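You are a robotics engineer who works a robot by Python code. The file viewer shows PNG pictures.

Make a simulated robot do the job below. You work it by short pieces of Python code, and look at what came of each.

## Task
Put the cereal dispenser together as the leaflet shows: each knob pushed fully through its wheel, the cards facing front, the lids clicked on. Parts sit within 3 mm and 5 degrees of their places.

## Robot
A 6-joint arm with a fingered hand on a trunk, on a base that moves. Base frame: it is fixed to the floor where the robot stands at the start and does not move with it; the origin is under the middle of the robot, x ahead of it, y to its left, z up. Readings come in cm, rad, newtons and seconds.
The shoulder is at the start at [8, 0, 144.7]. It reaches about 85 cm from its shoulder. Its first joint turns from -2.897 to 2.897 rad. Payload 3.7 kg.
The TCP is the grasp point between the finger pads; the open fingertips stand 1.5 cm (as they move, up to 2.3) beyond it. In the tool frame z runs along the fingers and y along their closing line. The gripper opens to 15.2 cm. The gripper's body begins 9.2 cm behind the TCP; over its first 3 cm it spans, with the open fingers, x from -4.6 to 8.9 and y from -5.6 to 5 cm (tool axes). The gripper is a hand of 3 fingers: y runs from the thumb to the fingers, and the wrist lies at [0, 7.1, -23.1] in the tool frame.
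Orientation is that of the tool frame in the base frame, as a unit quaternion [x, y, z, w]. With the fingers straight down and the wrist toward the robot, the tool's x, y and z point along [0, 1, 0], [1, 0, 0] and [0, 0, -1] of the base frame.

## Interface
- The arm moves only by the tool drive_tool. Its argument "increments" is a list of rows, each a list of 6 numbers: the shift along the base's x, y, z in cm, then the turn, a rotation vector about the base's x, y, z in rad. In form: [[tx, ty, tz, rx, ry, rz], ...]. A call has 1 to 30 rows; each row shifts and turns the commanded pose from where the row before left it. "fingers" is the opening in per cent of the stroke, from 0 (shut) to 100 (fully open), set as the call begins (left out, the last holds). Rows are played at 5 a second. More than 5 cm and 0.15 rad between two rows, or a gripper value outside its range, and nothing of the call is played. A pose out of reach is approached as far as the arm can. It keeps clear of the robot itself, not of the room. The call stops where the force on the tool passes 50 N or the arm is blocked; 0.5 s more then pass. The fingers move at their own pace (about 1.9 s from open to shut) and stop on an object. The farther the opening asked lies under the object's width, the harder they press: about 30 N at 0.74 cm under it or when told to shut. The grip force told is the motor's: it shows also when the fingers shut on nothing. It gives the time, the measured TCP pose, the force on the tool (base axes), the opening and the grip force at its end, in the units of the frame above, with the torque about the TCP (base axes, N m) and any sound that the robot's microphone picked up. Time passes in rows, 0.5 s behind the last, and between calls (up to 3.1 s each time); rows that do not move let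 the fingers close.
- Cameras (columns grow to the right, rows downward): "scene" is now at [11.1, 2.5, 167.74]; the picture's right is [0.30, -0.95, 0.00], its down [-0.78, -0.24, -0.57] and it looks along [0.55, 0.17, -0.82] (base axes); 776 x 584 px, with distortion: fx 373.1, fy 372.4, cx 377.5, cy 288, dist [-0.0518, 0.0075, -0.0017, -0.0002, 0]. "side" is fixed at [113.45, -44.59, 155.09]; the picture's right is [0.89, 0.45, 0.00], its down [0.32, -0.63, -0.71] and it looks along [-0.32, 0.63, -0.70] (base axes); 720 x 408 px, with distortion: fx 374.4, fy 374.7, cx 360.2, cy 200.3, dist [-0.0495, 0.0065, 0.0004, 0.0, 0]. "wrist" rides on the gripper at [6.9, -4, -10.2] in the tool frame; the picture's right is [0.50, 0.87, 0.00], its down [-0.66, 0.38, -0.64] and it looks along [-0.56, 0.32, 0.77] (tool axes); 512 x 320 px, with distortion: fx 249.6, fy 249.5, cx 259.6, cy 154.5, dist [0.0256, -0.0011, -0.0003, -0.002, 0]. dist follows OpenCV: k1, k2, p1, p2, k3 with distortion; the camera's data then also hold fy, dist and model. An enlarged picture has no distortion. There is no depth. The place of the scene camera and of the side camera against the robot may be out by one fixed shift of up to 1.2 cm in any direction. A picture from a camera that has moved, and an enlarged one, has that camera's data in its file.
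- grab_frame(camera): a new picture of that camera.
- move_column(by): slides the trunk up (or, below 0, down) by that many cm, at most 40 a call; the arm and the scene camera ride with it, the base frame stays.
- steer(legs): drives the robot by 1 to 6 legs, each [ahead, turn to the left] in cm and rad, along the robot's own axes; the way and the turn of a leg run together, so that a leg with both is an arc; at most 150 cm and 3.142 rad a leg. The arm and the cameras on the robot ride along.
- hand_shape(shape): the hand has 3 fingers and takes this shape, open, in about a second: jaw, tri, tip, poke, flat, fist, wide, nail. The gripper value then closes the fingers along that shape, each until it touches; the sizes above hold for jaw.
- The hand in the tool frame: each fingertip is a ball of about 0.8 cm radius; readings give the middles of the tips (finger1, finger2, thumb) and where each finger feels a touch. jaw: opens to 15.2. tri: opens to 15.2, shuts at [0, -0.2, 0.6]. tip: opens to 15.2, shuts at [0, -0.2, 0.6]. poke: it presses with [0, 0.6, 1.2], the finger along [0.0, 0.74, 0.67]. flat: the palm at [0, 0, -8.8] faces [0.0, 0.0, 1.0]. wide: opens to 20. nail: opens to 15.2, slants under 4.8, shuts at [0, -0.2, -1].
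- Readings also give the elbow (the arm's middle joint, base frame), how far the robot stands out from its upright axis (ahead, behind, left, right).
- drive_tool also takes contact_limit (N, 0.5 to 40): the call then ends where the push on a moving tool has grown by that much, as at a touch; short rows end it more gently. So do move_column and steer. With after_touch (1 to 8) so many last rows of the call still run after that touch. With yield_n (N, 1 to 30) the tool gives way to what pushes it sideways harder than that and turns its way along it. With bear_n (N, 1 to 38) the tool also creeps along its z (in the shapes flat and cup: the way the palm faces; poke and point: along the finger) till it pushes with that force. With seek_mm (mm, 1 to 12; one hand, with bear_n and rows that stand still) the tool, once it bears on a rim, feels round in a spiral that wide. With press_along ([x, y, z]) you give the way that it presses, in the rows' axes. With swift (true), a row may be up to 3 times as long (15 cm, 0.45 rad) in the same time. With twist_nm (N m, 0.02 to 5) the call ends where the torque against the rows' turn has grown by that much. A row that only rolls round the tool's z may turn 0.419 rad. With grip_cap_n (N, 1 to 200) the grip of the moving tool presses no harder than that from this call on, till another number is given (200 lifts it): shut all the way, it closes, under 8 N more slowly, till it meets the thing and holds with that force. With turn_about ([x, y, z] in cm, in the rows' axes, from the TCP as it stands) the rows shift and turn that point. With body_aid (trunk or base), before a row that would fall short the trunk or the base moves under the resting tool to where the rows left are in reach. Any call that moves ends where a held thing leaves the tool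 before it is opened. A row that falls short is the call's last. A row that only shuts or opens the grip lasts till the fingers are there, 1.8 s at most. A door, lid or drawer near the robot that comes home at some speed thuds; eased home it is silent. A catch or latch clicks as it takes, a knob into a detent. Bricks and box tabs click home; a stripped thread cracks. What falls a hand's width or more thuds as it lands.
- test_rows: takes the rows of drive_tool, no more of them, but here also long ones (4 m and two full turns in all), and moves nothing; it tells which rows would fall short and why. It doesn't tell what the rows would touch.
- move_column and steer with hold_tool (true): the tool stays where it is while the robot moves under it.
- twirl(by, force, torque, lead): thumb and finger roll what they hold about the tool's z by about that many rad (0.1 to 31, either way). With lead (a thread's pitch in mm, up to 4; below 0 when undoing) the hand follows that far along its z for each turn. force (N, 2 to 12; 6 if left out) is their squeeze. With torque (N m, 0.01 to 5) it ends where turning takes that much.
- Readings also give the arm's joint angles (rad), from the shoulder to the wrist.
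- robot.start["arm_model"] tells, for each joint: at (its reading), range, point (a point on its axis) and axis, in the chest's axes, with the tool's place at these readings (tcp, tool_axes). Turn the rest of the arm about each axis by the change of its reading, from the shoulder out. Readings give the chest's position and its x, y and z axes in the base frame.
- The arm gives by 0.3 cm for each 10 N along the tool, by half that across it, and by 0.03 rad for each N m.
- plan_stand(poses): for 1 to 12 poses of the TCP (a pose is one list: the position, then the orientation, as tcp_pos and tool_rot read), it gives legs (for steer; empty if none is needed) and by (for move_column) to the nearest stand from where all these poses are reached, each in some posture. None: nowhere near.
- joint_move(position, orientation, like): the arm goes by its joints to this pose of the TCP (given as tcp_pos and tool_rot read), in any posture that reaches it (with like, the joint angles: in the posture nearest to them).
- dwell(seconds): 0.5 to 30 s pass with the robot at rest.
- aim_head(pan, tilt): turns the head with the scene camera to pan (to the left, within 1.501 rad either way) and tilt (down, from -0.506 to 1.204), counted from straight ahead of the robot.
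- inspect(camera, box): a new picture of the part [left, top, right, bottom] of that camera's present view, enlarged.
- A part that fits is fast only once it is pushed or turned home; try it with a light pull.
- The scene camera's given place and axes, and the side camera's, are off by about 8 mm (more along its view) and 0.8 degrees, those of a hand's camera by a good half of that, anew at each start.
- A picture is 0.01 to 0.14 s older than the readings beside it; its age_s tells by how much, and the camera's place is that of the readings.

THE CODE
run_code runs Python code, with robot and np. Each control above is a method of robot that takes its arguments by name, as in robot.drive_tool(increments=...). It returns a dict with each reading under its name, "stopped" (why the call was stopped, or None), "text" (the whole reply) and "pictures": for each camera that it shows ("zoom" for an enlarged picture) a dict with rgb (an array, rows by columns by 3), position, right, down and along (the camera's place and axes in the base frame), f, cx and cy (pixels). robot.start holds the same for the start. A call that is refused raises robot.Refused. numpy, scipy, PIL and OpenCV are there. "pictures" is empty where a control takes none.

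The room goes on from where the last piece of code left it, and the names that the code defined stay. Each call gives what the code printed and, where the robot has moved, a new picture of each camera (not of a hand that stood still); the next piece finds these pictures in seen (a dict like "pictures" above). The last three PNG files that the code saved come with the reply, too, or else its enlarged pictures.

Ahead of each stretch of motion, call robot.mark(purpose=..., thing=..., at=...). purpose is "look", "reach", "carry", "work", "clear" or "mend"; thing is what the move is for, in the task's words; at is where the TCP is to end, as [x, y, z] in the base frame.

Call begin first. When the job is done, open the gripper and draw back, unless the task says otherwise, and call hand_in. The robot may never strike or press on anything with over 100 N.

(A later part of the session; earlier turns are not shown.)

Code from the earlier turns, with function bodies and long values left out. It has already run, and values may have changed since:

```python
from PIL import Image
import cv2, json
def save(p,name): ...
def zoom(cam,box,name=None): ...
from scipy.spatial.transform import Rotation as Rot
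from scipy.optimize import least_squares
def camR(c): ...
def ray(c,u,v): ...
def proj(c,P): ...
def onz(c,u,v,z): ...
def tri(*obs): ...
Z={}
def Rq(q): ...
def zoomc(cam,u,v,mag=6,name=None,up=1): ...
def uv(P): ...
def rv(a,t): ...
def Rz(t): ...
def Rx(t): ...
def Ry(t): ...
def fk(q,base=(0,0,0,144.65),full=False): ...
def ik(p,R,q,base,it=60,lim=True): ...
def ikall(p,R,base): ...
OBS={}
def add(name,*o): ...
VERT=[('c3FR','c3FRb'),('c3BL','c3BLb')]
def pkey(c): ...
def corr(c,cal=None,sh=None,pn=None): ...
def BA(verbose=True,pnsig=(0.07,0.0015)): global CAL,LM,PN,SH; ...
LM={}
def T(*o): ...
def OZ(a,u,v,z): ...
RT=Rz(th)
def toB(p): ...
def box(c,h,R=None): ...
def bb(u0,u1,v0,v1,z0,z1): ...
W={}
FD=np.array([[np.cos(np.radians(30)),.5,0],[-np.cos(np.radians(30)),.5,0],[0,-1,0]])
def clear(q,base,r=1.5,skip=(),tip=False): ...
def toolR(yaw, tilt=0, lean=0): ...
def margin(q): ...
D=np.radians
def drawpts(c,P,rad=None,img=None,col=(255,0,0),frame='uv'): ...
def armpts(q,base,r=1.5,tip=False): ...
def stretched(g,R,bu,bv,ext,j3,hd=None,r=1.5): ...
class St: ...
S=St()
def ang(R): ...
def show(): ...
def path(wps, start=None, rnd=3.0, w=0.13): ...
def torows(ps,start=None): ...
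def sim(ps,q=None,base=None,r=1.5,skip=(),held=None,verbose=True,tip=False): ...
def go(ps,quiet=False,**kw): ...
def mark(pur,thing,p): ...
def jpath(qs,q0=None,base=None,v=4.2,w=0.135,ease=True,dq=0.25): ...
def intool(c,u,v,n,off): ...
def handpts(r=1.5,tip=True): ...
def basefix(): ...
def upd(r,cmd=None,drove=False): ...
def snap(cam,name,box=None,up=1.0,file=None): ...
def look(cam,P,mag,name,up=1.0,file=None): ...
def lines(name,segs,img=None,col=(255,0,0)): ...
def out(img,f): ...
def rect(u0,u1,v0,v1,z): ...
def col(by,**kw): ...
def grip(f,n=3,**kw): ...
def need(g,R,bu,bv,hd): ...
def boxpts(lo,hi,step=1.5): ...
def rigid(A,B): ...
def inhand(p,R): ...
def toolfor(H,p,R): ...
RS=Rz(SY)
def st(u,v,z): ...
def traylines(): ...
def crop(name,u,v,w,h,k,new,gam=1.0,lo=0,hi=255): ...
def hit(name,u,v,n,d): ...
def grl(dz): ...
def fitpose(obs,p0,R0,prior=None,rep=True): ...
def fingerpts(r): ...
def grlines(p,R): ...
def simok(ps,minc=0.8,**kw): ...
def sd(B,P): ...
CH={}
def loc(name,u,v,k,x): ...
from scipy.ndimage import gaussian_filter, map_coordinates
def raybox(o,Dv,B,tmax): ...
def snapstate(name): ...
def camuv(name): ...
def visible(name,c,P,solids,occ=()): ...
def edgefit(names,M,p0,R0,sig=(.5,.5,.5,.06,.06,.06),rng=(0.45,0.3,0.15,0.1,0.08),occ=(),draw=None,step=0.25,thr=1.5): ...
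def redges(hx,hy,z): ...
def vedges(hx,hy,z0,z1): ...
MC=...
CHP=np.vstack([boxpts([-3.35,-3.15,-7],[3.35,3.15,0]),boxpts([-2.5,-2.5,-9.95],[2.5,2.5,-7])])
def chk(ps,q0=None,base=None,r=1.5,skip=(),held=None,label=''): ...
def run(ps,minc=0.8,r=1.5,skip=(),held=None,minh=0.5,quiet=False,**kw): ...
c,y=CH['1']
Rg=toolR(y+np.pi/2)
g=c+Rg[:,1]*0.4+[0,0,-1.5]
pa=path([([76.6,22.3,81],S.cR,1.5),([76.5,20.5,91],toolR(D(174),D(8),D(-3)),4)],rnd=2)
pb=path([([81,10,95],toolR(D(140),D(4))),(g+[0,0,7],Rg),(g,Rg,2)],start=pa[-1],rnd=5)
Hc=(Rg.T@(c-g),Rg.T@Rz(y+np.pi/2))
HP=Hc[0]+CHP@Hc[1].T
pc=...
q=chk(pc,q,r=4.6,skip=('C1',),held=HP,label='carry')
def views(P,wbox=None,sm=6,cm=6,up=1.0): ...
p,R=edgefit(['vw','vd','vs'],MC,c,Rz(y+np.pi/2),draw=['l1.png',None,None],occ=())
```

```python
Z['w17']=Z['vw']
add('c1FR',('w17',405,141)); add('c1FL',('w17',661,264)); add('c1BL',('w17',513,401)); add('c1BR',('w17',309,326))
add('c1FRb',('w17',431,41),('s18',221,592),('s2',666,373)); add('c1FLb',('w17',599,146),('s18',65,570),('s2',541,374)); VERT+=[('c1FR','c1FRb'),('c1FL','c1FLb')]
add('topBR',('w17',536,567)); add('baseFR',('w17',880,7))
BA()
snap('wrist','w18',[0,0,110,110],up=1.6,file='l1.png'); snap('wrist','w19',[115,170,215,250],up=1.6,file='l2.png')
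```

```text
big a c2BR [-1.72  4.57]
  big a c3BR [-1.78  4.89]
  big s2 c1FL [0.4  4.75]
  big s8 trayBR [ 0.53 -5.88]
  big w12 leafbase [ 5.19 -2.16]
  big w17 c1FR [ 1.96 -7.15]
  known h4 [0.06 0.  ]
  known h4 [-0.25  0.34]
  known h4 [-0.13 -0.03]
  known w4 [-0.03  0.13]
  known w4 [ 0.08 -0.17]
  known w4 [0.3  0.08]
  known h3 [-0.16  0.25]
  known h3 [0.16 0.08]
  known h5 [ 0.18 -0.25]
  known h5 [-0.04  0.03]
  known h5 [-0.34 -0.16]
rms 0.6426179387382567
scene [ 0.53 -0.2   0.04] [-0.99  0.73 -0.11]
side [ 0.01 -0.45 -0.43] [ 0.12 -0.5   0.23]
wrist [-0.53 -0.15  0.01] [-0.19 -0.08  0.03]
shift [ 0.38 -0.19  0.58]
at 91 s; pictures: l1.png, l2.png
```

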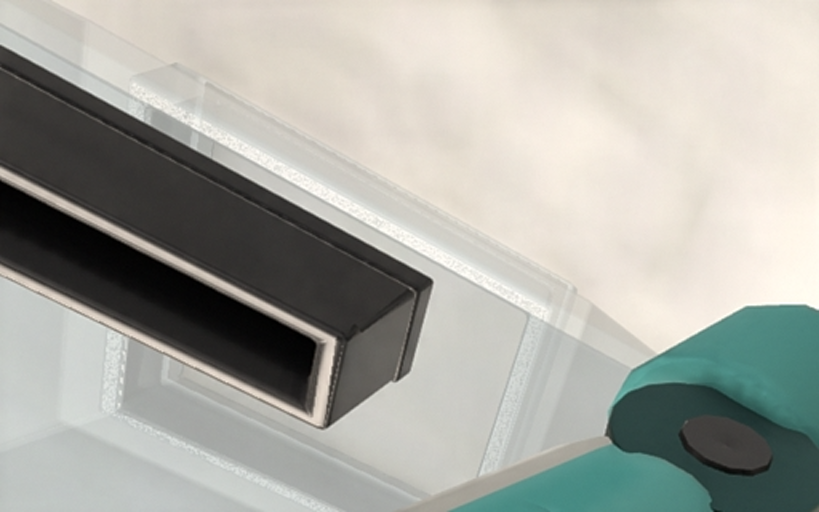

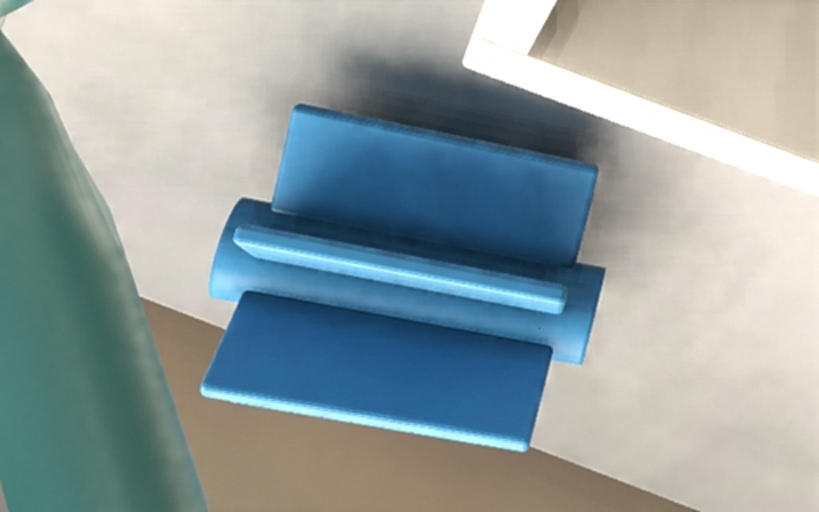

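```python
OBS['c1FR']=[o for o in OBS['c1FR'] if o[0]!='w17']; BA(False)
P1=T(('w18',343,337),('s18',397,452)); P2=T(('w18',327,428),('s18',401,438)); print('holder',P1,P2,T(('w18',433,280),('s18',386,473)))
zt=P1[0][2]; print([OZ('w18',u,v,zt) for u,v in[(343,337),(327,428),(325,343),(312,416),(0,181),(0,263),(0,168),(0,276)]],'right',OZ('s18',567,484,zt),OZ('s18',565,470,zt))
print([ (n,uv(LM[n])) for n in('binB_FL','binB_FR','binB_BL','h1FL','h1BR','h2FL','h2BR','h3FL','h3BR','h1FR','h1BL','h3FR','h3BL')])
print('W1',T(('w19',295,105),('s18',239,321)),T(('w19',598,167),('s18',145,320)),T(('w19',201,392),('s18',249,234)),T(('w19',528,450),('s18',153,236)),T(('w19',236,233),('s18',252,282)),T(('w19',565,298),('s18',158,282)))
print('hub',OZ('w19',222,248,76.4),OZ('w19',594,314,76.4),OZ('w19',605,268,76.4),OZ('w19',583,362,76.4))
grip(0,3,grip_cap_n=18)
views(c); p,R=edgefit(['vw','vd'],MC,c,Rz(y+np.pi/2)); Hc=inhand(p,R); print(Hc[0],ang(toolfor(Hc,[0,0,0],RS@Rz(np.pi))[1]))
```

```text
holder (array([ 91.41, -13.47,  83.33]), [0.07, 0.07]) (array([ 94.3 , -14.15,  81.17]), [0.06, 0.06]) (array([ 91.33, -13.44,  82.07]), [0.07, 0.07])
[array([ 91.33, -13.41,  83.33]), array([ 92.28, -13.33,  83.33]), array([ 91.48, -13.51,  83.33]), array([ 92.24, -13.45,  83.33]), array([ 91.62, -15.7 ,  83.33]), array([ 92.34, -15.64,  83.33]), array([ 91.51, -15.7 ,  83.33]), array([ 92.47, -15.63,  83.33])] right [ 91.95 -20.13  83.33] [ 92.68 -20.04  83.33]
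[('binB_FL', array([ 93.04, -11.77,  90.13])), ('binB_FR', array([ 93.68, -22.23,  90.12])), ('binB_BL', array([103.5 , -11.18,  90.12])), ('h1FL', array([85.74, 37.8 , 86.96])), ('h1BR', array([90.87, 32.59, 86.96])), ('h2FL', array([85.66, 25.33, 86.96])), ('h2BR', array([90.8 , 20.09, 86.96])), ('h3FL', array([85.65, 12.86, 86.95])), ('h3BR', array([90.8 ,  7.61, 86.96])), ('h1FR', array([85.72, 32.57, 86.95])), ('h1BL', array([90.88, 37.86, 86.95])), ('h3FR', array([85.58,  7.57, 86.95])), ('h3BL', array([90.81, 12.86, 86.96]))]
W1 (array([105.23,  -7.35,  75.37]), [0.01, 0.01]) (array([103.88,  -2.85,  75.2 ]), [0.06, 0.06]) (array([107.48,  -6.56,  79.03]), [0.0, 0.0]) (array([105.76,  -2.1 ,  79.11]), [0.0, 0.0]) (array([105.74,  -7.3 ,  77.57]), [0.03, 0.03]) (array([103.86,  -2.87,  77.87]), [0.1, 0.1])
hub [107.9   -7.11  76.4 ] [105.75  -1.59  76.4 ] [104.55  -2.05  76.4 ] [107.08  -1.07  76.4 ]
stop: None | p [89.73 -4.67 82.43] ang [98.25 -0.29 -0.24] F [0.28 0.46 0.8 ] M [ 0.03  0.01 -0.01] w 6.67 g 17.5 
   q [-0.07  0.69  0.85 -0.7  -1.52 -1.6 ] base [ 30.48  -2.36   0.03 133.73] cmd [89.72 -4.54 82.44]
   mean force: [-0.08, -0.18, -0.2] | fingertips: [[3.81, 2.23, 0.55], [-3.68, 2.05, 0.57], [-0.03, -4.01, 0.46]] | touch: [[3.15, 2.23, 0.65], [-3.18, 2.07, 0.58], [0.0, -3.4, 0.66]] | joints allow a turn about the tool's z of: [0.349, -1.222]
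edgefit [89.8  -4.62 84.03] rpy [ 0.17 -0.12 97.93] d [0.02 0.31 0.09] n [249, 224] inl 0.65
[-0.06  0.03 -1.6 ] [180.1    0.32  -0.15]
at 93 s; pictures: scene, wrist, side, 228_zoom.png, 229_zoom.png, 231_zoom.png
```

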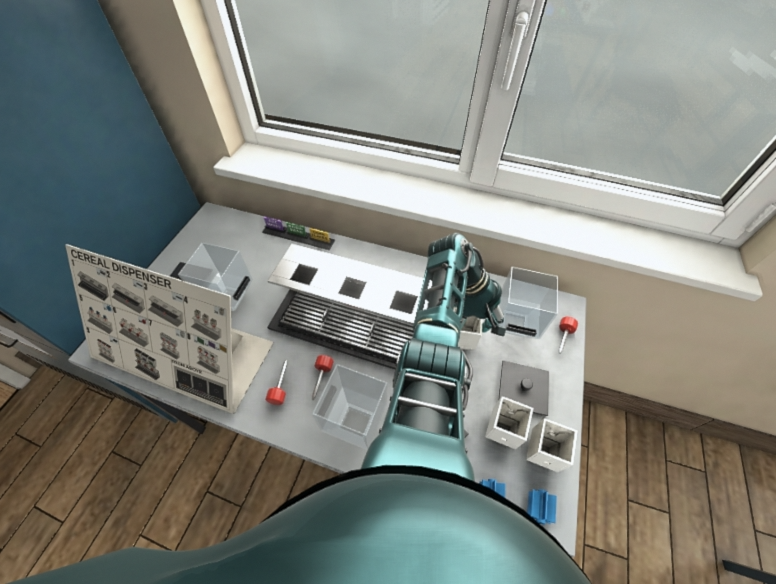

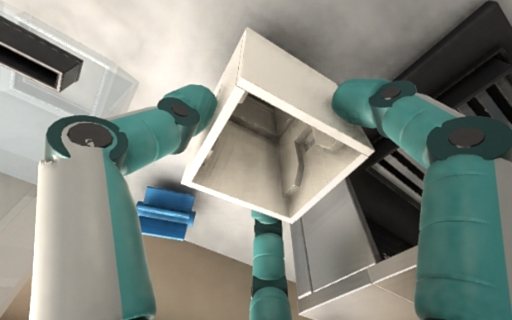

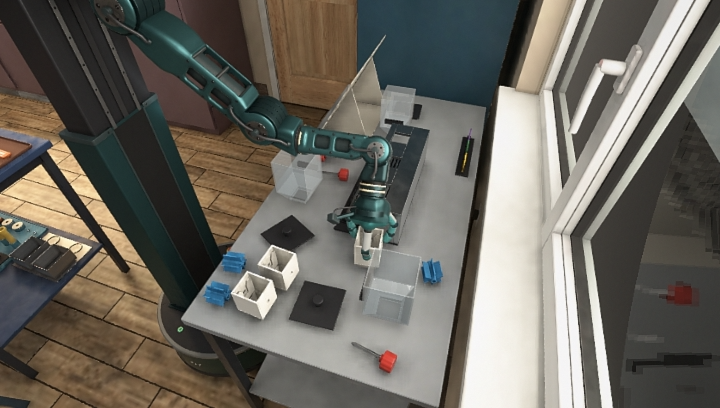

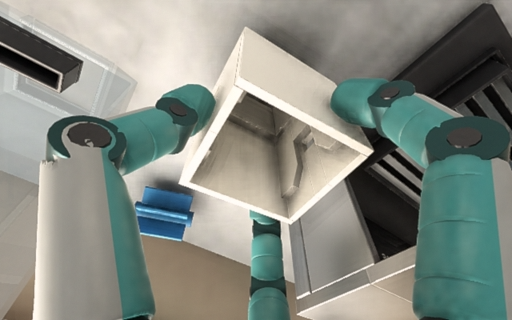

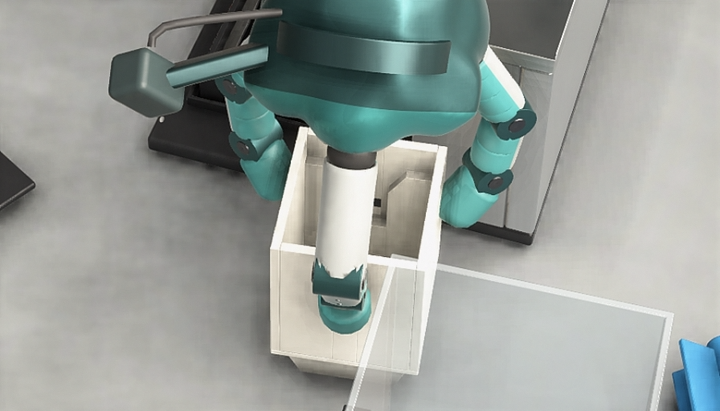

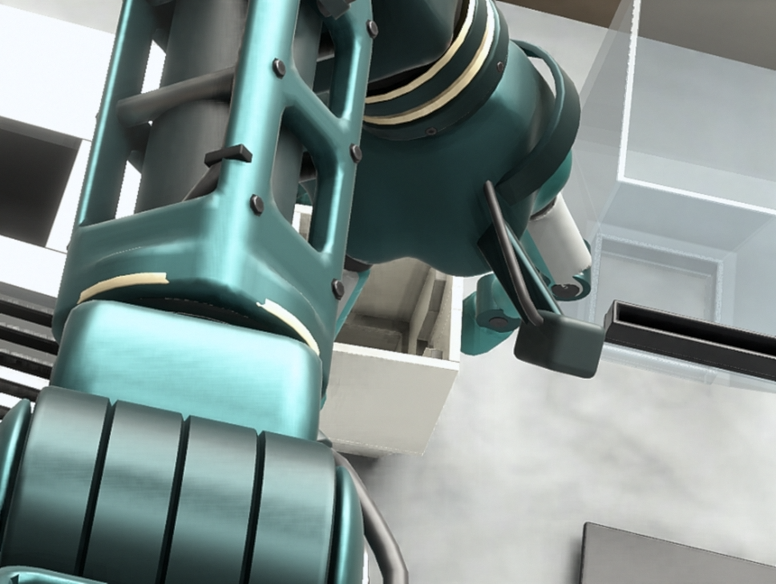

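```python
SO=np.array([88.23,22.72,86.95]); SY=D(-0.18); RS=Rz(SY)
def tiny(): Image.fromarray(np.zeros((8,8,3),np.uint8)).save('t.png')
S.cp,S.cR=S.p.copy(),S.R.copy()
HP=Hc[0]+CHP@Hc[1].T; Ro=RS@Rz(np.pi)
pc=path([(S.cp+[0,0,14],S.cR,3.5),(*toolfor(Hc,st(0,8,100.5),RS@Rz(D(165))),4),(*toolfor(Hc,st(0,12.5,100),Ro),4),(*toolfor(Hc,st(0,12.5,97.6),Ro),1.5)],rnd=3)
mark('carry','chute',toolfor(Hc,st(0,12.5,94),Ro)[0]); W.pop('C1')
run(pc,r=4.4,held=HP)
views(st(0,12.5,91),sm=6,cm=6)
p,R=edgefit(['vw','vd','vs'],MC,S.p+S.R@Hc[0],S.R@Hc[1],draw=['l1.png','l2.png',None]); Hc=inhand(p,R); print(Hc[0],'target',st(0,12.5,94),'bottom',p+R@[0,0,-9.95])
```

```text
rows 18 bad [] margin 0.12 jump 0.14 clear (1.57, 'binB', 0) ('held', (0.7, 'shelf', 17)) q [-0.69  0.98  0.77 -0.47 -1.23 -2.39]
stop: None | p [88.49 35.14 96.  ] ang [179.74   0.34  -0.27] F [ 0.41  0.64 -2.  ] M [0.   0.03 0.  ] w 6.67 g 17.9 
   q [-0.69  0.98  0.77 -0.47 -1.23 -2.38] base [ 30.49  -2.36   0.03 133.72] cmd [88.31 35.16 96.  ]
   fingertips: [[3.69, 2.17, 0.62], [-3.68, 2.05, 0.57], [-0.03, -4.01, 0.46]] | touch: [[3.15, 2.22, 0.61], [-3.19, 2.06, 0.56], [0.03, -3.32, 0.43]] | joints allow a turn about the tool's z of: [0.349, -0.524]
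edgefit [88.54 35.27 97.57] rpy [  2.34   0.84 178.57] d [ 0.09  0.06 -0.03] n [213, 198, 62] inl 0.56
[-0.12 -0.06 -1.57] target [88.27 35.22 94.  ] bottom [88.67 34.86 87.63]
at 97 s; pictures: scene, wrist, side, l1.png, l2.png
```

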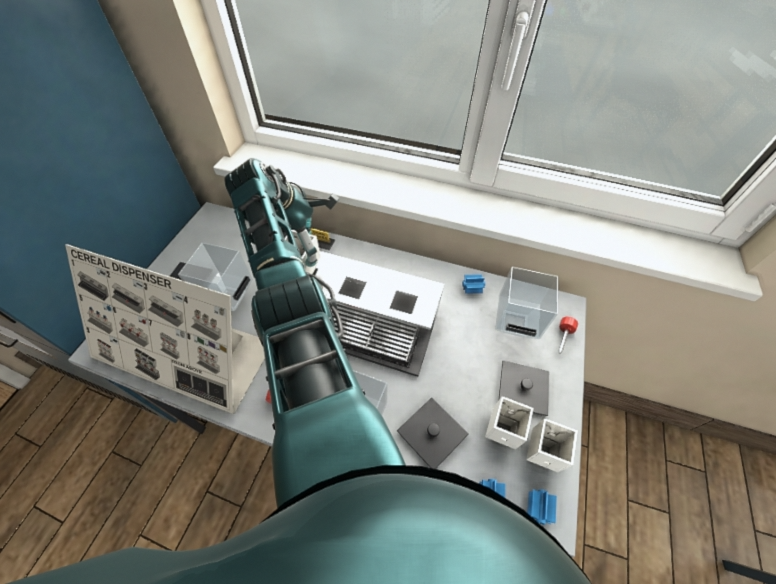

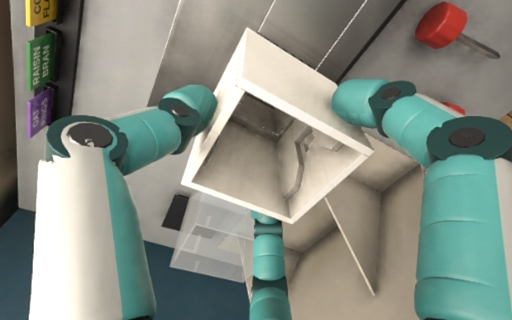

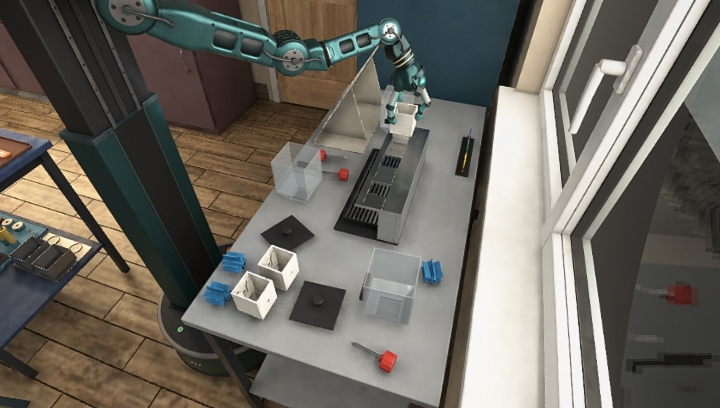

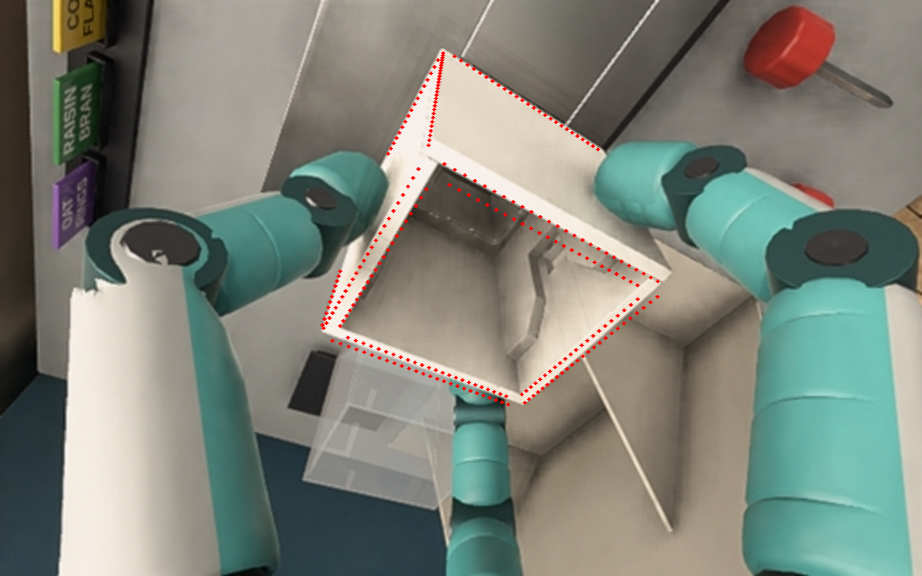

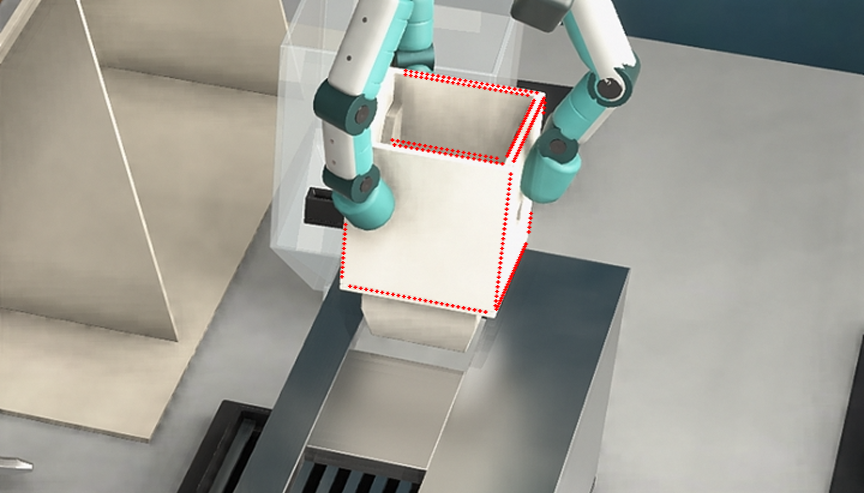

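```python
Hc=(np.array([-0.06,0.03,-1.6]),toolR(D(180.1),D(.32),D(-.15)).T@Ro)
p,R=edgefit(['vw'],MC,S.p+S.R@Hc[0],S.R@Hc[1],rng=(0.15,0.1,0.08),sig=(.2,.2,.1,.02,.02,.03),draw=['l1.png'])
p2,R2=edgefit(['vd'],MC,p,R,rng=(0.25,0.15,0.1),sig=(.3,.3,.02,.003,.003,.01),draw=['l2.png'])
print(S.pm,fk(S.q,S.base)[0],S.cp,'target',st(0,12.5,94),'hole in side',OZ('vd',463,374,86.95),OZ('vd',426,467,86.95),OZ('vd',308,445,86.95))
```

```text
edgefit [88.57 35.25 97.66] rpy [  1.71   0.04 179.29] d [0.12 0.04 0.06] n [188] inl 0.72
edgefit [88.54 35.12 97.66] rpy [  1.73   0.76 178.49] d [-0.03 -0.12 -0.  ] n [196] inl 0.79
[88.61 35.2  96.  ] [88.4 35.1 96. ] [88.31 35.16 96.  ] target [88.27 35.22 94.  ] hole in side [90.81 32.34 86.95] [90.76 25.5  86.95] [85.71 25.39 86.95]
at 97 s; pictures: l1.png, l2.png
```

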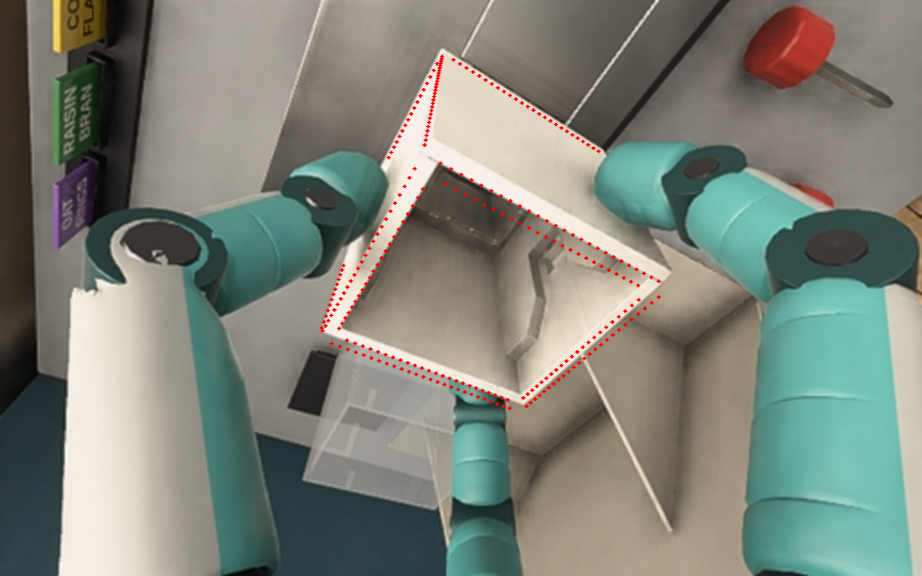

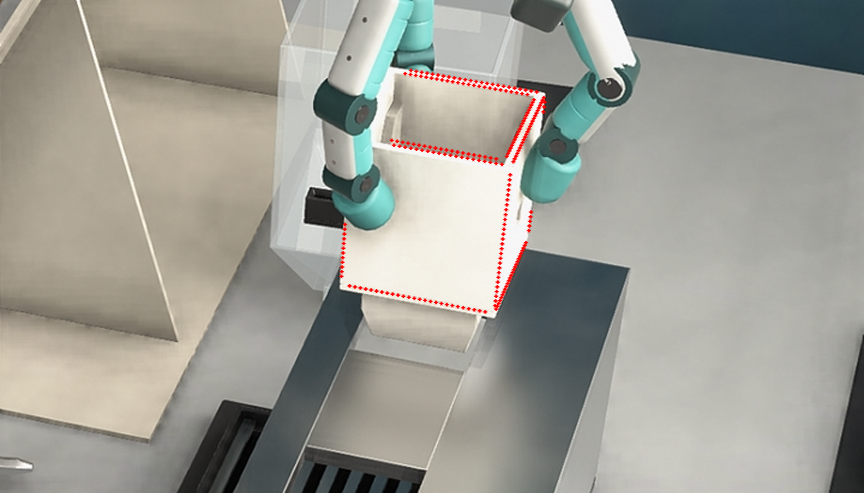

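```python
MP=np.array([6.93,-4.0,-10.2]); al=np.array([-0.5573,0.3218,0.7654]); ri=np.array([0.5,0.8660,0]); MR=np.array([ri,np.cross(al,ri),al])
_zoom=zoom
def zoom(cam,box,name=None):
    z=dict(_zoom(cam,box,name))
    if cam=='wrist':
        z['position']=RT@(S.p+S.R@MP); A=MR@(RT@S.R).T; z['right'],z['down'],z['along']=A
    return z
snap('wrist','vw',None,up=1.8); snapstate('vw')
p,R=edgefit(['vw'],MC,S.p+S.R@Hc[0],S.R@Hc[1],rng=(0.15,0.1,0.08),sig=(.2,.2,.1,.02,.02,.03)); print(inhand(p,R)[0])
ps=path([(S.cp+[-0.18,0.05,-0.7],S.cR,0.5),(S.cp+[-0.18,0.05,-3.1],S.cR,0.5),(S.cp+[-0.18,0.05,-3.85],S.cR,0.2)],rnd=0.1)
go(ps,contact_limit=5)
views(st(0,12.5,91))
p2,R2=edgefit(['vd','vw'],MC,S.p+S.R@Hc[0],S.R@Hc[1],rng=(0.15,0.1,0.08),sig=(.2,.2,.2,.02,.02,.03),draw=['l1.png',None])
```

```text
edgefit [88.46 35.31 97.57] rpy [  1.97   1.03 179.44] d [ 0.01  0.11 -0.03] n [198] inl 0.67
[-0.17  0.02 -1.57]
stop: stopped in row 11: the force on the tool changed by as much as was asked; the commanded pose now lies on the row's line, as far along as the tool got | p [88.2  35.21 92.59] ang [179.7    0.16  -0.27] F [0.21 0.07 0.7 ] M [-0.02  0.08 -0.01] w 6.68 g 17.9 
   q [-0.7   0.99  0.64 -0.5  -1.11 -2.31] base [ 30.49  -2.36   0.03 133.72] cmd [88.2  35.21 92.59]
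   fingertips: [[3.69, 2.17, 0.62], [-3.68, 2.05, 0.57], [-0.03, -4.01, 0.46]] | touch: [[3.27, 2.23, 0.62], [-3.12, 2.1, 0.59], [0.04, -3.28, 0.48]] | joints allow a turn about the tool's z of: [0.175, -0.524] | stopped in row 11: the force on the tool changed by as much as was asked; the commanded pose now lies on the row's line, as far along as the tool got
edgefit [88.21 35.23 94.15] rpy [ -0.33   0.14 179.46] d [ 0.04 -0.05 -0.05] n [189, 196] inl 0.61
at 100 s; pictures: scene, wrist, side, l1.png
```

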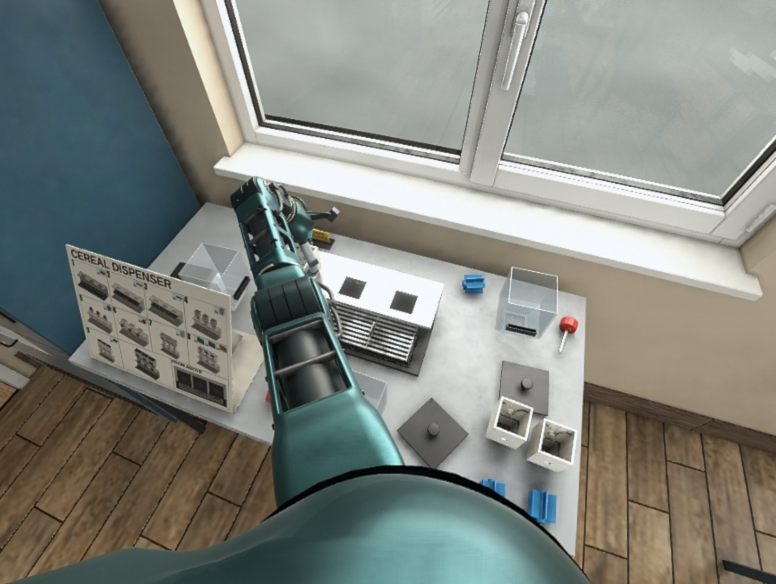

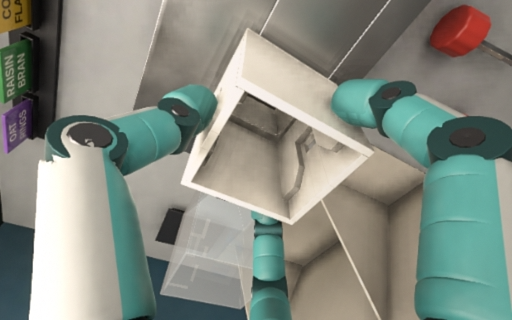

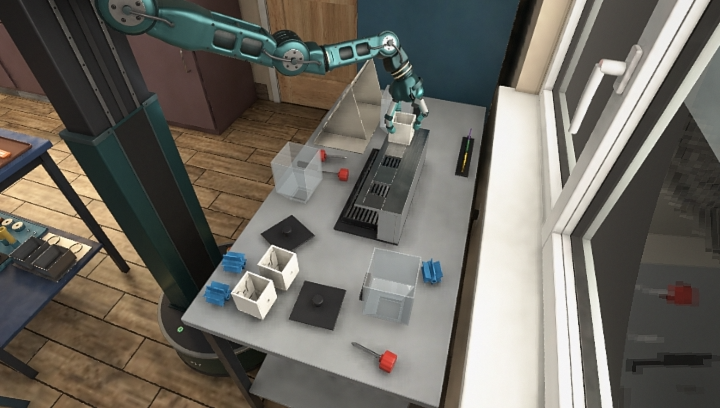

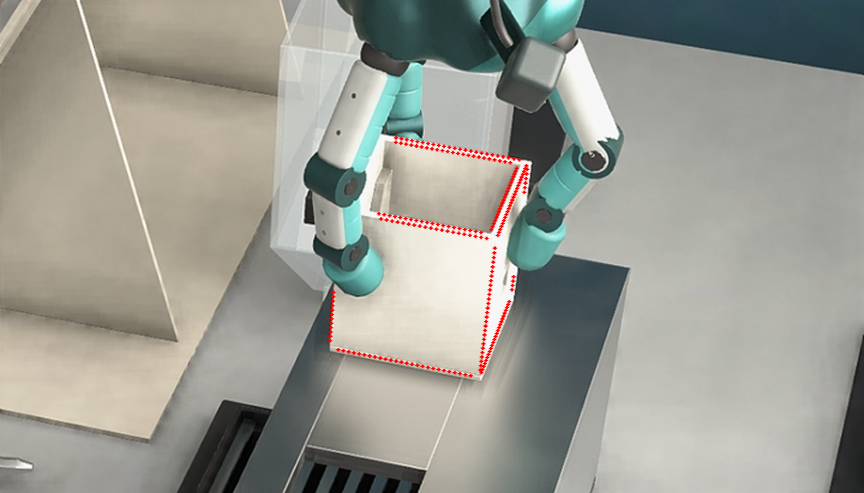

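```python
MC={'edges':redges(3.35,3.15,0)+redges(3.35,3.15,-7.12)+vedges(3.35,3.15,0,-7.12)+redges(3.0,2.8,0),'solids':[box([0,0,-3.56],[3.35,3.15,3.56])]}
W['P1']=box(st(0,12.5,90.5),[3.35,3.15,3.6],RS)
mark('clear','chute',S.p+[0,0,6]); grip(61,1)
c,y=CH['3']; Rg=toolR(y+np.pi/2); g=c+Rg[:,1]*0.15+[0,0,-1.5]
pb=path([(S.cp+[0,0,5.5],S.cR,3),([78,5,99],toolR(D(135))),(g+[0,0,8],Rg),(g,Rg,2)],rnd=4)
q=chk(pb,r=5.45,skip=('C3','P1')); chk(pb[3:],q0=ik(*pb[3],S.q,S.base)[0],r=5.45,skip=('C3',))
Hc=(Rg.T@(c-g),Rg.T@Rz(y)); HP=Hc[0]+CHP@Hc[1].T
pc=path([(g+[0,0,13.5],Rg,3.5),(*toolfor(Hc,st(0,-12.5,100),RS),4),(*toolfor(Hc,st(0,-12.5,97.6),RS),1.5)],start=pb[-1],rnd=3)
q=chk(pc,q,r=4.5,skip=('C3',),held=HP,label='carry')
```

```text
stop: None | p [88.22 35.22 92.59] ang [179.65   0.33  -0.17] F [ 0.23 -0.44 -0.3 ] M [0.02 0.01 0.  ] w 9.21 g 0.1 
   q [-0.7   0.98  0.64 -0.5  -1.11 -2.31] base [ 30.48  -2.36   0.03 133.73] cmd [88.2  35.21 92.59]
   mean force: [0.38, 0.08, 0.52] | fingertips: [[4.82, 2.77, 0.63], [-4.81, 2.79, 0.59], [0.06, -5.45, 0.56]] | joints allow a turn about the tool's z of: [0.175, -0.524]
 rows 24 bad [] margin 0.01 jump 0.21 clear (1.31, 'C2', 23)  q [ 0.52  0.17  1.71 -0.62 -1.56 -2.1 ]
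 rows 21 bad [] margin 0.01 jump 0.18 clear (1.31, 'C2', 20)  q [ 0.52  0.17  1.71 -0.62 -1.56 -2.1 ]
carry rows 17 bad [5, 6, 7, 8, 9, 10, 11, 12, 13, 14, 15, 16] margin -0.00 jump 0.16 clear (1.82, 'C2', 0) ('held', (0.7, 'shelf', 16)) q [-0.35  0.84  1.09 -0.75 -2.01 -1.52]
at 101 s; pictures: scene, wrist, side
```

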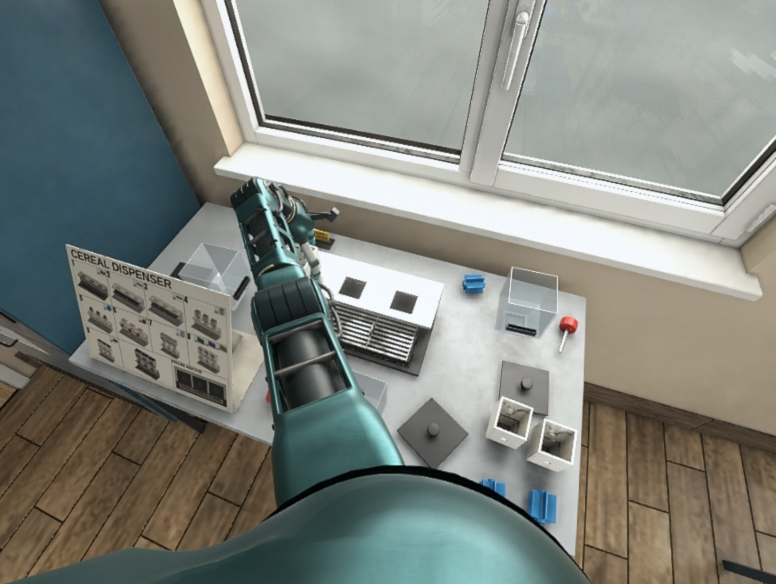

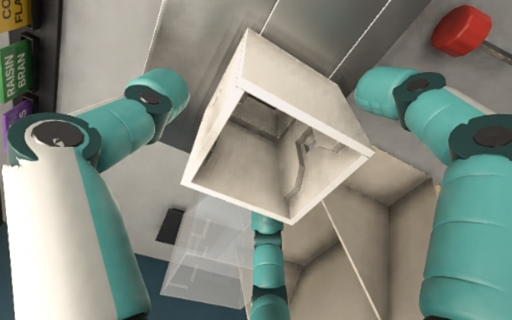

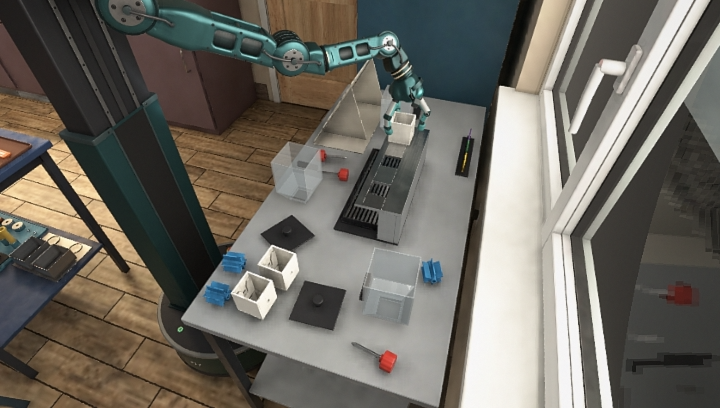

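```python
for cz in (139,141):
    b2=S.base[:3]+(cz,); s0=(S.cp+[0,0,cz-S.base[3]],S.cR); print('--',cz)
    c,y=CH['3']; Rg=toolR(y+np.pi/2); g=c+Rg[:,1]*0.15+[0,0,-1.5]
    pb=path([([78,5,98],toolR(D(140))),(g+[0,0,8],Rg),(g,Rg,2)],start=s0,rnd=4)
    q=chk(pb,base=b2,r=5.45,skip=('C3',))
    Hc=(Rg.T@(c-g),Rg.T@Rz(y)); HP=Hc[0]+CHP@Hc[1].T
    pc=path([(g+[0,0,12.5],Rg,3.5),(*toolfor(Hc,st(-4,-16,98.7),RS),4),(*toolfor(Hc,st(0,-12.5,98.5),RS),3),(*toolfor(Hc,st(0,-12.5,94.1),RS),1.5)],start=pb[-1],rnd=3)
    q=chk(pc,q,b2,r=4.5,skip=('C3','shelf'),held=HP,label='carry')
    for yw in (120,150):
        c,y=CH['2']; Rg=toolR(y+D(yw)); g=c+[0,0,-1.5]
        pb=path([(pc[-1][0]+[0,0,5.5],pc[-1][1]),(g+[0,0,10],Rg),(g,Rg,2)],start=pc[-1],rnd=4); q2=chk(pb,q,b2,r=5.45,skip=('C3','C2'),label=yw)
        Hc=(Rg.T@(c-g),Rg.T@Rz(y))
        pd=path([(g+[0,0,12.5],Rg,3.5),(*toolfor(Hc,st(-9,-6,99),RS),4),(*toolfor(Hc,st(0,0,98.5),RS),3),(*toolfor(Hc,st(0,0,94.1),RS),1.5)],start=pb[-1],rnd=3)
        chk(pd,q2,b2,r=4.5,skip=('C3','C2'),label='  carry')
```

```text
-- 139
 rows 22 bad [] margin 0.21 jump 0.26 clear (1.31, 'C2', 21)  q [ 0.52  0.16  1.53 -0.64 -1.4  -1.98]
carry rows 19 bad [8, 9, 10, 11, 12, 13] margin -0.00 jump 0.18 clear (1.8, 'C2', 0) ('held', (2.43, 'C2', 0)) q [-0.35  0.81  0.8  -0.67 -1.84 -1.3 ]
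120 rows 16 bad [2] margin -0.00 jump 0.19 clear (6.06, 'shelf', 0)  q [ 0.32  0.02  1.7  -0.52 -1.25 -2.27]
  carry rows 20 bad [] margin 0.02 jump 0.23 clear (3.48, 'P1', 19)  q [-0.56  0.98  0.45 -0.7  -1.51 -1.43]
150 rows 16 bad [] margin 0.01 jump 0.22 clear (6.06, 'shelf', 0)  q [ 0.43 -0.03  1.76 -0.15 -1.05 -2.91]
  carry rows 20 bad [] margin 0.04 jump 0.18 clear (2.75, 'P1', 19)  q [-0.55  0.74  0.94 -0.63 -1.37 -2.01]
-- 141
 rows 22 bad [] margin 0.27 jump 0.26 clear (1.31, 'C2', 21)  q [ 0.52  0.16  1.45 -0.65 -1.33 -1.93]
carry rows 19 bad [10, 11, 12, 13] margin -0.00 jump 0.19 clear (1.8, 'C2', 0) ('held', (2.43, 'C2', 0)) q [-0.35  0.83  0.69 -0.66 -1.77 -1.24]
120 rows 16 bad [] margin 0.04 jump 0.20 clear (6.06, 'shelf', 0)  q [ 0.32  0.02  1.62 -0.54 -1.19 -2.23]
  carry rows 20 bad [18, 19] margin 0.07 jump 0.25 clear (3.58, 'P1', 18)  q [-0.56  1.03  0.26 -0.7  -1.4  -1.34]
150 rows 16 bad [] margin 0.06 jump 0.23 clear (6.06, 'shelf', 0)  q [ 0.43 -0.03  1.68 -0.15 -0.97 -2.9 ]
  carry rows 20 bad [] margin 0.05 jump 0.19 clear (2.75, 'P1', 19)  q [-0.55  0.75  0.85 -0.64 -1.3  -1.96]
at 101 s; pictures: none, as the robot has not moved
```

```python
col(142-S.base[3])
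c,y=CH['3']; Rg=toolR(y+np.pi/2); g=c+Rg[:,1]*0.15+[0,0,-1.5]
pb=path([([78,5,98],toolR(D(140))),(g+[0,0,8],Rg),(g,Rg,2)],rnd=4)
mark('reach','chute',g); run(pb,r=5.45,skip=('C3',))
snap('wrist','vw',None,up=1.8); snapstate('vw')
p,R=edgefit(['vw'],MC,c+[0,0,.1],Rz(y),rng=(0.2,0.12,0.08),sig=(.2,.2,.1,.005,.005,.02),draw=['l1.png']); print(inhand(p,R)[0])
```

```text
stop: None | p [ 88.21  35.28 100.82] ang [179.65   0.31  -0.21] F [-0.17  0.23  0.6 ] M [0.   0.01 0.04] w 9.21 g 0.1 
   q [-0.7   0.98  0.65 -0.5  -1.12 -2.31] base [ 30.49  -2.36   0.03 141.95] cmd [ 88.2   35.21 100.87]
   fingertips: [[4.82, 2.77, 0.63], [-4.81, 2.79, 0.59], [0.06, -5.45, 0.56]]
 rows 22 bad [] margin 0.30 jump 0.25 clear (1.31, 'C2', 21)  q [ 0.52  0.17  1.41 -0.65 -1.31 -1.91]
stop: None | p [ 68.91 -26.01  82.43] ang [86.37  0.28 -0.11] F [-0.58  0.19 -0.4 ] M [-0.01 -0.02  0.  ] w 9.21 g 0.0 
   q [ 0.53  0.16  1.42 -0.65 -1.3  -1.92] base [ 30.49  -2.36   0.03 141.95] cmd [ 68.98 -26.07  82.44]
   fingertips: [[4.82, 2.77, 0.63], [-4.81, 2.79, 0.59], [0.06, -5.45, 0.56]] | joints allow a turn about the tool's z of: [1.745, -0.873]
edgefit [ 68.82 -26.32  83.95] rpy [-0.13  0.14 -4.41] d [-0.14 -0.11 -0.09] n [319] inl 0.72
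[ 0.05 -0.32 -1.52]
at 108 s; pictures: scene, wrist, side, l1.png
```

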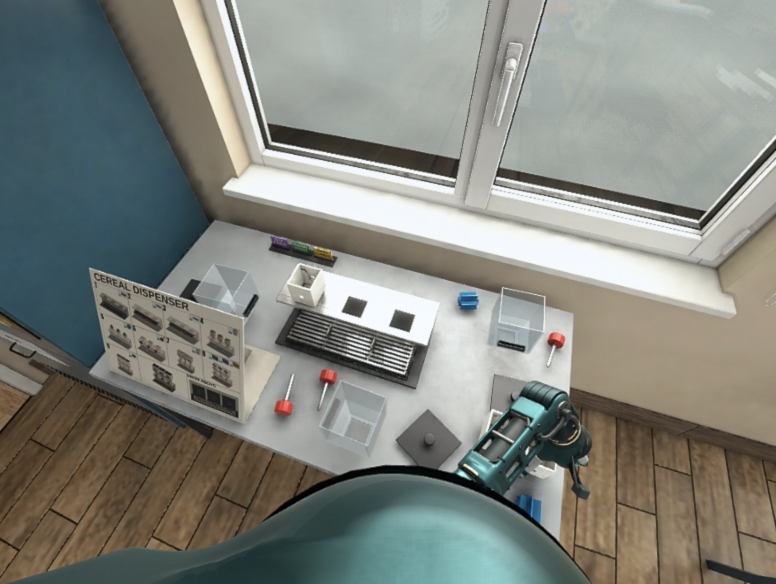

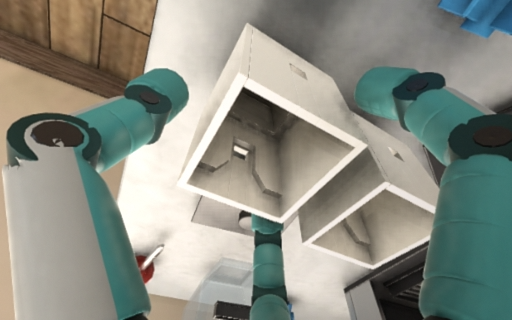

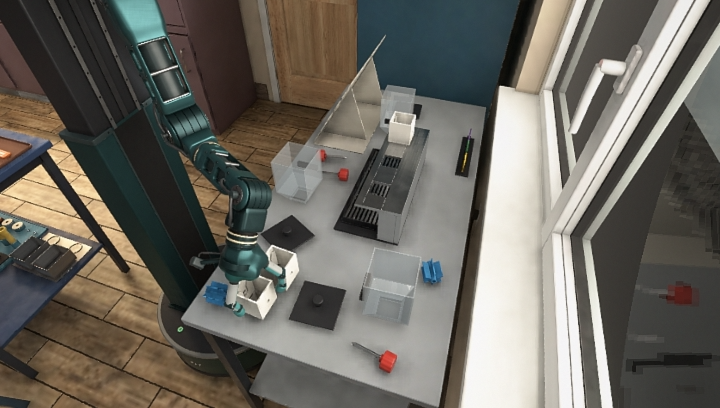

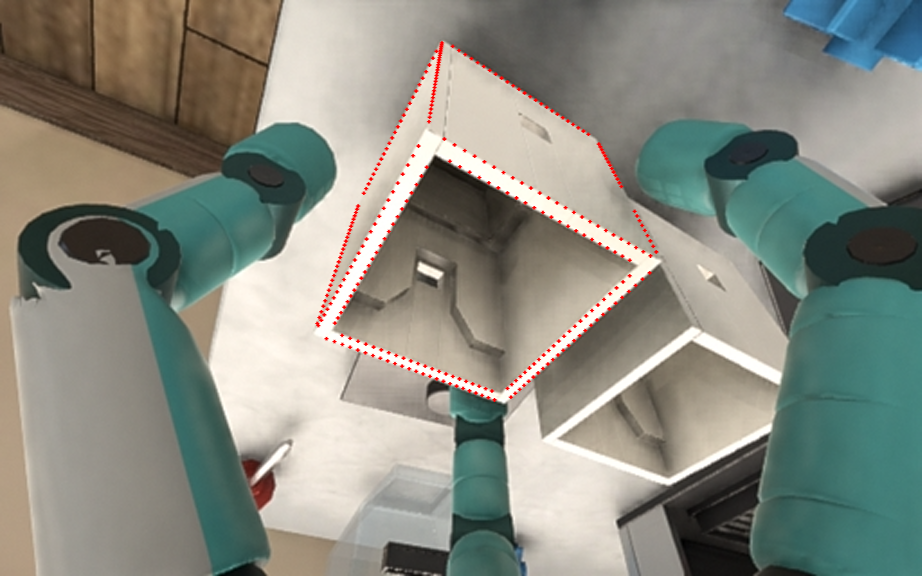

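```python
import io, contextlib
def mfit(names,M,p,R,offs,draw=None,**kw):
    best=None
    for o in offs:
        buf=io.StringIO()
        with contextlib.redirect_stdout(buf): r=edgefit(names,M,p+np.array(o),R,**kw)
        sc=float(buf.getvalue().split('inl')[-1])
        if best is None or sc>best[0]: best=(sc,r)
    kw['rng']=kw['rng'][-1:]
    return edgefit(names,M,*best[1],draw=draw,**kw)
OF=[[0,0,0],[.2,0,0],[-.2,0,0],[0,.2,0],[0,-.2,0]]
grip(0,3)
snap('wrist','vw',None,up=1.8); snapstate('vw')
p,R=mfit(['vw'],MC,p,R,OF,rng=(0.15,0.1,0.07),sig=(.3,.3,.1,.02,.02,.03),draw=['l1.png']); Hc=inhand(p,R); print(Hc[0],ang(toolfor(Hc,[0,0,0],RS)[1]))
S.cp,S.cR=S.p.copy(),S.R.copy(); HP=Hc[0]+CHP@Hc[1].T
pc=path([(S.cp+[0,0,12.5],S.cR,3.5),(*toolfor(Hc,st(-7,-24,98.6),Rz(D(22))),4),(*toolfor(Hc,st(-1,-14,98.6),Rz(D(5))),3),(*toolfor(Hc,st(0,-12.5,97.5),RS),1.5)],rnd=3)
W.pop('C3'); chk(pc,r=4.5,held=HP)
```

```text
stop: None | p [ 68.92 -26.04  82.32] ang [86.36  0.27 -0.21] F [ 0.3  -0.05 -0.5 ] M [-0.03  0.   -0.01] w 6.93 g 18.1 
   q [ 0.53  0.16  1.42 -0.65 -1.3  -1.91] base [ 30.49  -2.36   0.03 141.93] cmd [ 68.98 -26.07  82.44]
   mean force: [-0.12, -0.08, -0.07] | fingertips: [[3.87, 2.27, 0.6], [-3.87, 2.29, 0.57], [0.01, -3.93, 0.57]] | touch: [[3.46, 2.28, 0.59], [-3.41, 2.26, 0.54], [-0.09, -3.3, 0.53]] | joints allow a turn about the tool's z of: [1.745, -0.873]
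edgefit [ 68.81 -26.58  83.9 ] rpy [-0.5   0.07 -3.72] d [-0. -0.  0.] n [221] inl 0.61
[ 0.06 -0.55 -1.58] [89.9   0.36  0.31]
 rows 17 bad [] margin 0.11 jump 0.18 clear (1.72, 'C2', 0) ('held', (0.6, 'shelf', 16)) q [-0.36  0.81  0.82 -0.67 -1.85 -1.31]
at 109 s; pictures: scene, wrist, side, l1.png
```

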